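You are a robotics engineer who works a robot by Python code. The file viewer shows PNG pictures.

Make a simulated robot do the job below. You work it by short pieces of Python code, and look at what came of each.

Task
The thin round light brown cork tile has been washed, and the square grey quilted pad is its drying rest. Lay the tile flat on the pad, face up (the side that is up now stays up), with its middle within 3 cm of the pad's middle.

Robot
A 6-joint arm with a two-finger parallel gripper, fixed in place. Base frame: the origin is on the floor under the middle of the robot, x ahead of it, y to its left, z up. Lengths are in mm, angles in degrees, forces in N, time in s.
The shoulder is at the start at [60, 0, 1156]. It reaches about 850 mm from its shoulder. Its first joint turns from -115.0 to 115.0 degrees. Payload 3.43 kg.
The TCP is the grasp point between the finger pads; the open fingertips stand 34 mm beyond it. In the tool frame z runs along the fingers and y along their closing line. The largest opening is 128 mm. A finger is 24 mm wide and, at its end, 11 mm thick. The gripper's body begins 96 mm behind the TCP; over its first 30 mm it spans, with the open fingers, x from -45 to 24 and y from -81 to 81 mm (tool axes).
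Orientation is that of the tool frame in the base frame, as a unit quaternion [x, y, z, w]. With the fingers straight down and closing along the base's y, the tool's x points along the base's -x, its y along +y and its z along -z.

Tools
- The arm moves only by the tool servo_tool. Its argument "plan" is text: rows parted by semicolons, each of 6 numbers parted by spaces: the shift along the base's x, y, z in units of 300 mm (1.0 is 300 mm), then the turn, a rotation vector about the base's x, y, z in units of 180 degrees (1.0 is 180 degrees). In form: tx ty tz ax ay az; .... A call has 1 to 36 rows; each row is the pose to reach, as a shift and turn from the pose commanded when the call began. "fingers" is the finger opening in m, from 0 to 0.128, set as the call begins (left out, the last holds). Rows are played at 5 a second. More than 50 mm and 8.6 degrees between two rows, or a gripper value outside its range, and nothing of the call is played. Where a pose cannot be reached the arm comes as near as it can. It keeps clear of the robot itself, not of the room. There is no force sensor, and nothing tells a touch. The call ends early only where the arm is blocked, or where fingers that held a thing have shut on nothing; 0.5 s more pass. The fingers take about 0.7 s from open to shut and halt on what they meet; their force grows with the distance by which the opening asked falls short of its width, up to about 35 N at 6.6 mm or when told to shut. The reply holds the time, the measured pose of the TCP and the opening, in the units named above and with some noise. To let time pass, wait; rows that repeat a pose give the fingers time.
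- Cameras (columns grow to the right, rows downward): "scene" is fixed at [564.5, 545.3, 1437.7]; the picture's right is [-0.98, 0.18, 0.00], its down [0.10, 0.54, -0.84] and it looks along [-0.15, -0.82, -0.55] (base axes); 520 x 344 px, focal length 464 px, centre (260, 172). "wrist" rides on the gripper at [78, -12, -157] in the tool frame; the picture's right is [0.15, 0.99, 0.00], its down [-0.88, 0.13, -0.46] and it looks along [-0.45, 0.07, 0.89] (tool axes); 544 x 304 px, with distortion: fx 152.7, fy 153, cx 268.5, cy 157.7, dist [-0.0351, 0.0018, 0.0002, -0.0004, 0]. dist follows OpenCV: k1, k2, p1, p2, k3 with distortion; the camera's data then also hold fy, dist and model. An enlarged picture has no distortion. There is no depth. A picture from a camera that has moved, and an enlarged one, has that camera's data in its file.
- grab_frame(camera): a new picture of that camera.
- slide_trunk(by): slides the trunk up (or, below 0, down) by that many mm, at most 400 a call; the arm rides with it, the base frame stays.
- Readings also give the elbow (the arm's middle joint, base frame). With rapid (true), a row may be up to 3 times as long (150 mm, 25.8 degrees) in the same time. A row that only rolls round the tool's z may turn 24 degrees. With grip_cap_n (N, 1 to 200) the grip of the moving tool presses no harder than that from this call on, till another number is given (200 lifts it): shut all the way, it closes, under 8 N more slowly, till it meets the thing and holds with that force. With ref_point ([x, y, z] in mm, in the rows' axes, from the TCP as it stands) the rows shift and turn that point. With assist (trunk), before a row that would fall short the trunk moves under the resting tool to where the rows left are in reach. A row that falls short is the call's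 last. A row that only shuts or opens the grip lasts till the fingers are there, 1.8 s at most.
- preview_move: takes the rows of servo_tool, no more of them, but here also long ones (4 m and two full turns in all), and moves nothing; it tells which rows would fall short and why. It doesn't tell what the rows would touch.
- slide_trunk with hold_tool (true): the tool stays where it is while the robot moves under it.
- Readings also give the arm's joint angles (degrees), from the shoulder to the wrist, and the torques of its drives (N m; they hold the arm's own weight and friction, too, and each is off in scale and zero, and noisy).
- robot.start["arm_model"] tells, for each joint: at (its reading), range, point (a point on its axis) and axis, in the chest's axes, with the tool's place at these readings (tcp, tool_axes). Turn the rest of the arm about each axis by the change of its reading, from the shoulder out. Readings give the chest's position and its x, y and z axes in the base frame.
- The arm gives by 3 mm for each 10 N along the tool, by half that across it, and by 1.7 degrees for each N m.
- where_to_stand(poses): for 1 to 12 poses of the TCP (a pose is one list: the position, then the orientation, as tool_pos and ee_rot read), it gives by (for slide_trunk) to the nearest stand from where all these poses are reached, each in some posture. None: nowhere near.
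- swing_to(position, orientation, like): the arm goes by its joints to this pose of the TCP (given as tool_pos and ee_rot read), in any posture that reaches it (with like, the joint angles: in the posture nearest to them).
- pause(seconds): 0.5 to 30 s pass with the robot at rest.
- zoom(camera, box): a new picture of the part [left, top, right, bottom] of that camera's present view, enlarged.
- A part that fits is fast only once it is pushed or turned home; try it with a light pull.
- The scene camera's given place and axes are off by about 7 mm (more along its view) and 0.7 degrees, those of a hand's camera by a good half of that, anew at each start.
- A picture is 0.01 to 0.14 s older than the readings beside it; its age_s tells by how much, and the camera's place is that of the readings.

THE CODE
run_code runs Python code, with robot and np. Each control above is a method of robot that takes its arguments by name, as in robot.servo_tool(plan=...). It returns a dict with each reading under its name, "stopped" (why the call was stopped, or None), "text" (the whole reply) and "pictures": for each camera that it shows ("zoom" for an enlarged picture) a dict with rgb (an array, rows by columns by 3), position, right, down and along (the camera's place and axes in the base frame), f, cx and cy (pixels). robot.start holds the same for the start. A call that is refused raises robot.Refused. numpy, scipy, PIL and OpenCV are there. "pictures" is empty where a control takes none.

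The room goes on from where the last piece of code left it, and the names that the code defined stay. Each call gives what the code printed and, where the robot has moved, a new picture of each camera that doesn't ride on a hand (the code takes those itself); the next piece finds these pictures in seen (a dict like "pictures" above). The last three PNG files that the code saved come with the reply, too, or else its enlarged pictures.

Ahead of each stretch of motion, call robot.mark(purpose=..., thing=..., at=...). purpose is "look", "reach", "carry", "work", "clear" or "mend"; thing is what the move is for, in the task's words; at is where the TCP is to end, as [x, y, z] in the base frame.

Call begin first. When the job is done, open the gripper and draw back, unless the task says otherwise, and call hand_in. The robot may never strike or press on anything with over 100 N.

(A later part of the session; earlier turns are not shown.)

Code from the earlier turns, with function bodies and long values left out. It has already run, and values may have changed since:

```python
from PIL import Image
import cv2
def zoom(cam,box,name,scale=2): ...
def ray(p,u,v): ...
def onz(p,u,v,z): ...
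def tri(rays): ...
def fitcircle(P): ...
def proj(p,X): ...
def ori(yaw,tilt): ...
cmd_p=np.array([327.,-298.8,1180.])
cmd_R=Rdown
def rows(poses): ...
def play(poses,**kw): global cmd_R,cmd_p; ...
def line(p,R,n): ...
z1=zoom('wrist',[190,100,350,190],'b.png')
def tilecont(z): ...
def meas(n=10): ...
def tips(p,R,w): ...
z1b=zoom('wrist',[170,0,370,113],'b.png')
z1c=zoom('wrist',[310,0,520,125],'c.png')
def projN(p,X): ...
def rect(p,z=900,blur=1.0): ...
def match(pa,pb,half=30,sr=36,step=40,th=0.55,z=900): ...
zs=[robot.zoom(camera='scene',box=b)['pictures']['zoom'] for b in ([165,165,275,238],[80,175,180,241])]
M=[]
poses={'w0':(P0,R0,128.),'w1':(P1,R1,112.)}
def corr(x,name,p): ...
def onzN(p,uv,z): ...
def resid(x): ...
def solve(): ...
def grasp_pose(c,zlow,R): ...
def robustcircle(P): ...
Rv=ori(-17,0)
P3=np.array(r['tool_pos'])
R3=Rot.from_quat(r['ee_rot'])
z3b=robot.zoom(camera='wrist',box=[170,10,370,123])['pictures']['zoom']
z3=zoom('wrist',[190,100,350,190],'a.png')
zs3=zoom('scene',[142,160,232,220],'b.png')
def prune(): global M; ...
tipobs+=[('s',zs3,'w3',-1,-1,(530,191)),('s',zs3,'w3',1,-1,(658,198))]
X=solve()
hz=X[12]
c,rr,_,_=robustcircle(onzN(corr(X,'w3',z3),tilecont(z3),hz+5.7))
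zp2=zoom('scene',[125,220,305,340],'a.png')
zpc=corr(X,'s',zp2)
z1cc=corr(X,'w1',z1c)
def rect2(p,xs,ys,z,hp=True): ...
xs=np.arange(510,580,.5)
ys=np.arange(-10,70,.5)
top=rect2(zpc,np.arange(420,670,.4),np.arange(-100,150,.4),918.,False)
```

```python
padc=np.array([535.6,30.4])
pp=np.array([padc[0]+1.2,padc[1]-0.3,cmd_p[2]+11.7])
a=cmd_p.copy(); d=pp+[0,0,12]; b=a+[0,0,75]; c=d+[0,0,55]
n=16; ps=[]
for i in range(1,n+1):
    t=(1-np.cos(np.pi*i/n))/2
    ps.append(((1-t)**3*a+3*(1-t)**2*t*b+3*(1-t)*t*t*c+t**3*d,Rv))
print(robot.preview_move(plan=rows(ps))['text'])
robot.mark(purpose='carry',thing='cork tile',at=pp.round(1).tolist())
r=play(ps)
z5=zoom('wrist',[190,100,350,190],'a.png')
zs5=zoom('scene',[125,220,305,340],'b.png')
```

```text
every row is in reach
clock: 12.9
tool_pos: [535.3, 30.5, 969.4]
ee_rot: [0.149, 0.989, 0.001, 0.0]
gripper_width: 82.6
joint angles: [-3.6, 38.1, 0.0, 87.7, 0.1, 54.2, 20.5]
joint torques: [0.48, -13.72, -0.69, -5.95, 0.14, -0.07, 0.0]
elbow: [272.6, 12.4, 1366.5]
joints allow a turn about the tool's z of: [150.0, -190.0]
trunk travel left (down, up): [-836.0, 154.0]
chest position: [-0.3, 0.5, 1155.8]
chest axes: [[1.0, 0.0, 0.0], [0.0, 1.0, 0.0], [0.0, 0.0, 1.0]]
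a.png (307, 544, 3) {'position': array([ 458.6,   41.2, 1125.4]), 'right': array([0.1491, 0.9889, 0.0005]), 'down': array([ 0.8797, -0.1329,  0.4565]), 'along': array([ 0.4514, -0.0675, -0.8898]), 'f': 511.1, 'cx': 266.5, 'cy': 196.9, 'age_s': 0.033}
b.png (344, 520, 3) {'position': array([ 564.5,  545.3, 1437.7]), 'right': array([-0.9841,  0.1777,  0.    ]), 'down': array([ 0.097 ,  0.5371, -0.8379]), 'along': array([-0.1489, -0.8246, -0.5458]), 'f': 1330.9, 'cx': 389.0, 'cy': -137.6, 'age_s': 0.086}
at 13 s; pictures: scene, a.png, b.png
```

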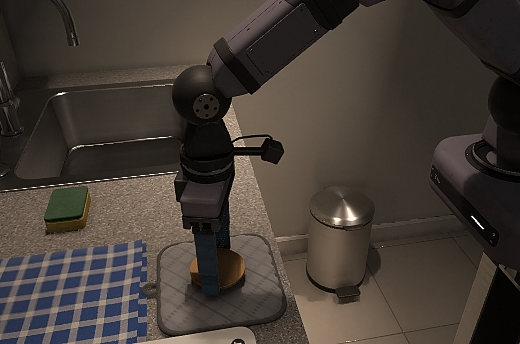

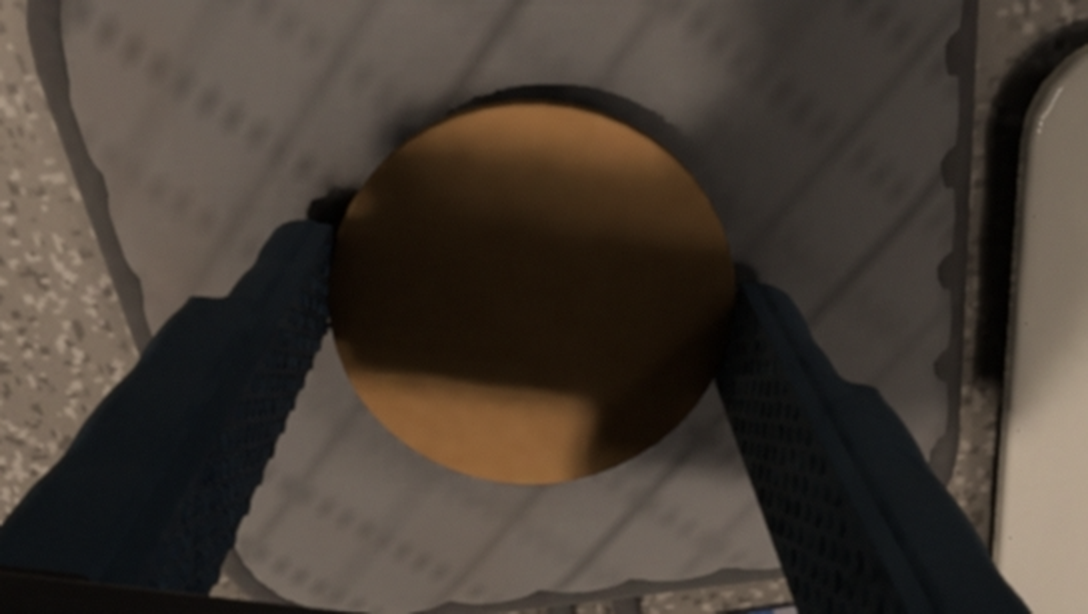

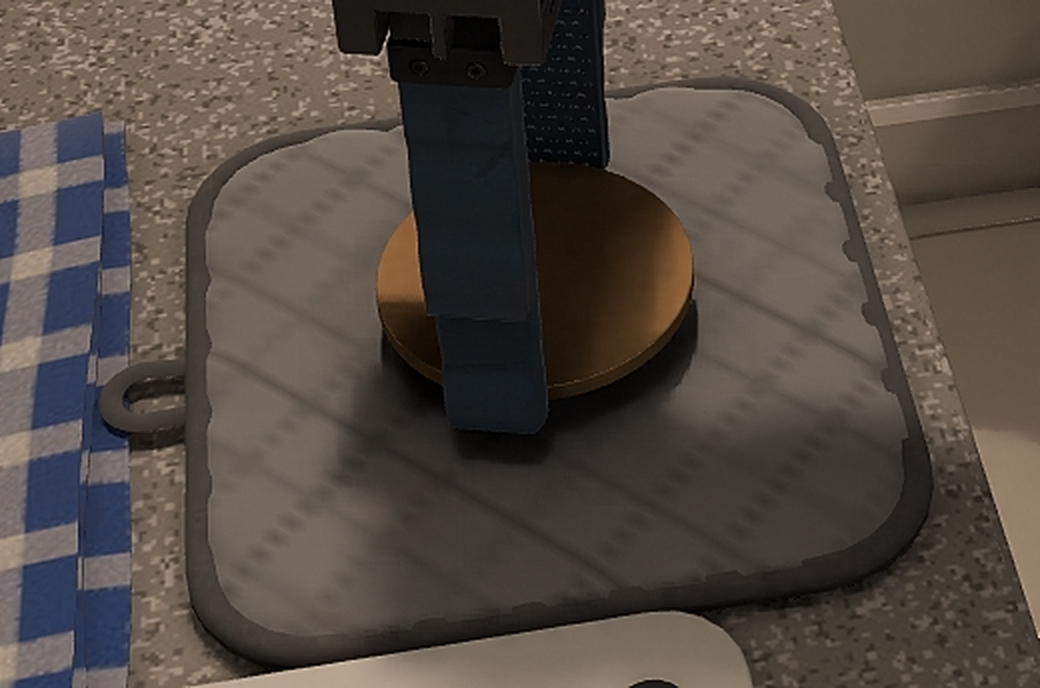

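```python
r=play(line(pp-[0,0,0.4],Rv,4))
if r['stopped'] is None:
    end=cmd_p+[-45,0,135]
    robot.mark(purpose='clear',thing='cork tile',at=end.round(1).tolist())
    r=play([(cmd_p.copy(),Rv)],fingers=0.106)
    assert r['gripper_width']>98
    a=cmd_p.copy(); b=a+[0,0,85]; n=8; ps=[]
    for i in range(1,n+1):
        t=(1-np.cos(np.pi*i/n))/2
        ps.append(((1-t)**2*a+2*(1-t)*t*b+t*t*end,Rv))
    r=play(ps)
z6=zoom('wrist',[170,70,370,183],'a.png')
zs6=zoom('scene',[125,220,305,340],'b.png')
print(robustcircle(onzN(corr(X,'s',zs6),tilecont(zs6),927.3)))
```

```text
clock: 14.0
tool_pos: [536.5, 31.0, 956.1]
ee_rot: [0.149, 0.989, 0.001, 0.0]
gripper_width: 82.6
joint angles: [-3.5, 39.4, 0.0, 88.1, 0.2, 52.5, 20.4]
joint torques: [0.24, -13.86, -0.66, -5.76, 0.09, -0.1, 0.01]
elbow: [273.9, 14.4, 1366.3]
joints allow a turn about the tool's z of: [150.0, -190.0]
trunk travel left (down, up): [-836.0, 154.0]
chest position: [-0.3, 0.5, 1155.8]
chest axes: [[1.0, 0.0, 0.0], [0.0, 1.0, 0.0], [0.0, 0.0, 1.0]]
clock: 14.6
tool_pos: [537.4, 29.0, 956.3]
ee_rot: [0.149, 0.989, 0.001, -0.001]
gripper_width: 105.6
joint angles: [-3.5, 39.5, 0.0, 87.9, 0.1, 52.7, 20.4]
joint torques: [0.41, -13.54, -0.75, -6.31, 0.1, 0.02, 0.05]
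elbow: [275.9, 14.0, 1364.4]
joints allow a turn about the tool's z of: [150.0, -190.0]
trunk travel left (down, up): [-836.0, 154.0]
chest position: [-0.3, 0.5, 1155.8]
chest axes: [[1.0, 0.0, -0.0001], [0.0, 1.0, 0.0], [0.0001, 0.0, 1.0]]
clock: 16.7
tool_pos: [491.4, 29.8, 1092.4]
ee_rot: [0.149, 0.989, 0.001, 0.0]
gripper_width: 105.6
joint angles: [-4.0, 20.8, 0.0, 90.7, 0.1, 68.4, 20.9]
joint torques: [-0.13, -11.21, -0.5, -6.02, 0.09, -0.03, 0.03]
elbow: [195.8, 11.0, 1421.3]
joints allow a turn about the tool's z of: [150.0, -190.0]
trunk travel left (down, up): [-836.0, 154.0]
chest position: [-0.3, 0.5, 1155.8]
chest axes: [[1.0, 0.0, 0.0], [0.0, 1.0, 0.0], [0.0, 0.0, 1.0]]
a.png (307, 544, 3) {'position': array([ 414.5,   42. , 1250. ]), 'right': array([0.1493, 0.9888, 0.0025]), 'down': array([ 0.8794, -0.1339,  0.4568]), 'along': array([ 0.452 , -0.066 , -0.8896]), 'f': 403.8, 'cx': 267.4, 'cy': 238.8, 'age_s': 0.02}
b.png (344, 520, 3) {'position': array([ 564.5,  545.3, 1437.7]), 'right': array([-0.9841,  0.1777,  0.    ]), 'down': array([ 0.097 ,  0.5371, -0.8379]), 'along': array([-0.1489, -0.8246, -0.5458]), 'f': 1330.9, 'cx': 389.0, 'cy': -137.6, 'age_s': 0.107}
(array([535.07,  32.94]), np.float64(42.4), np.float64(0.3), np.float64(0.62))
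at 17 s; pictures: scene, a.png, b.png
```

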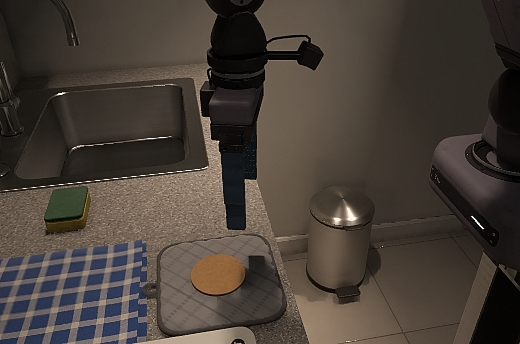

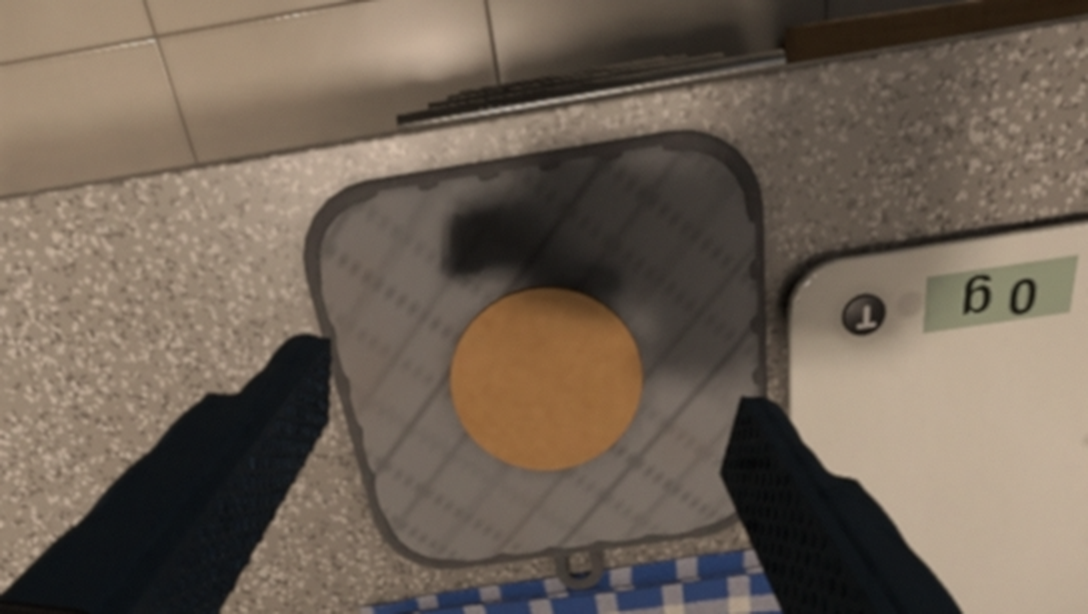

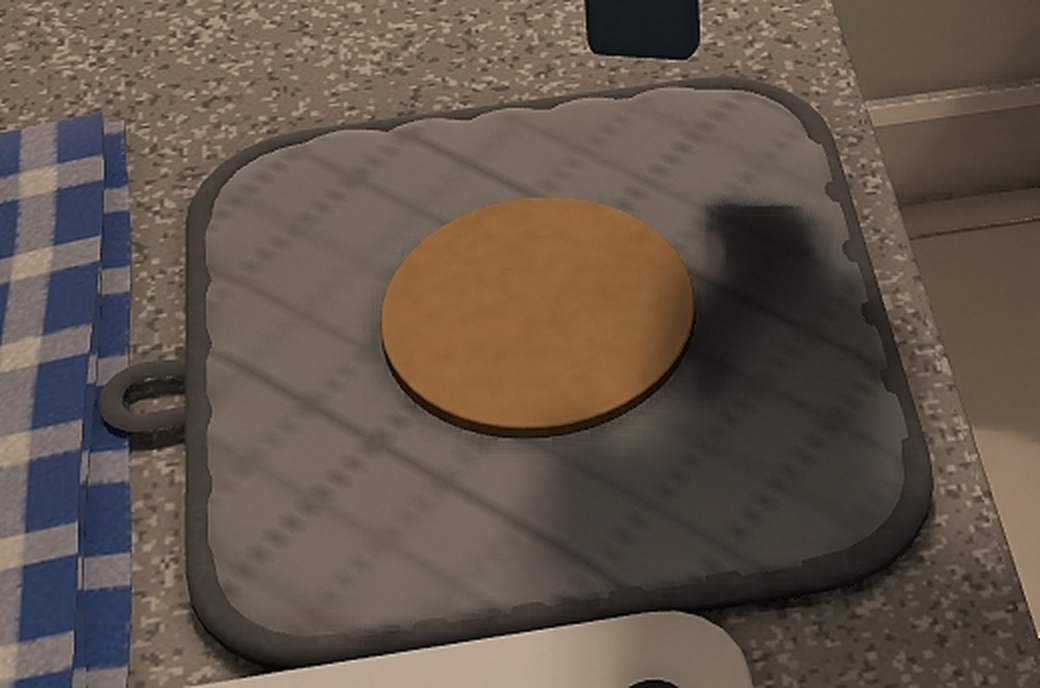

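Request:
hand_in()

```text
Handed in.
```

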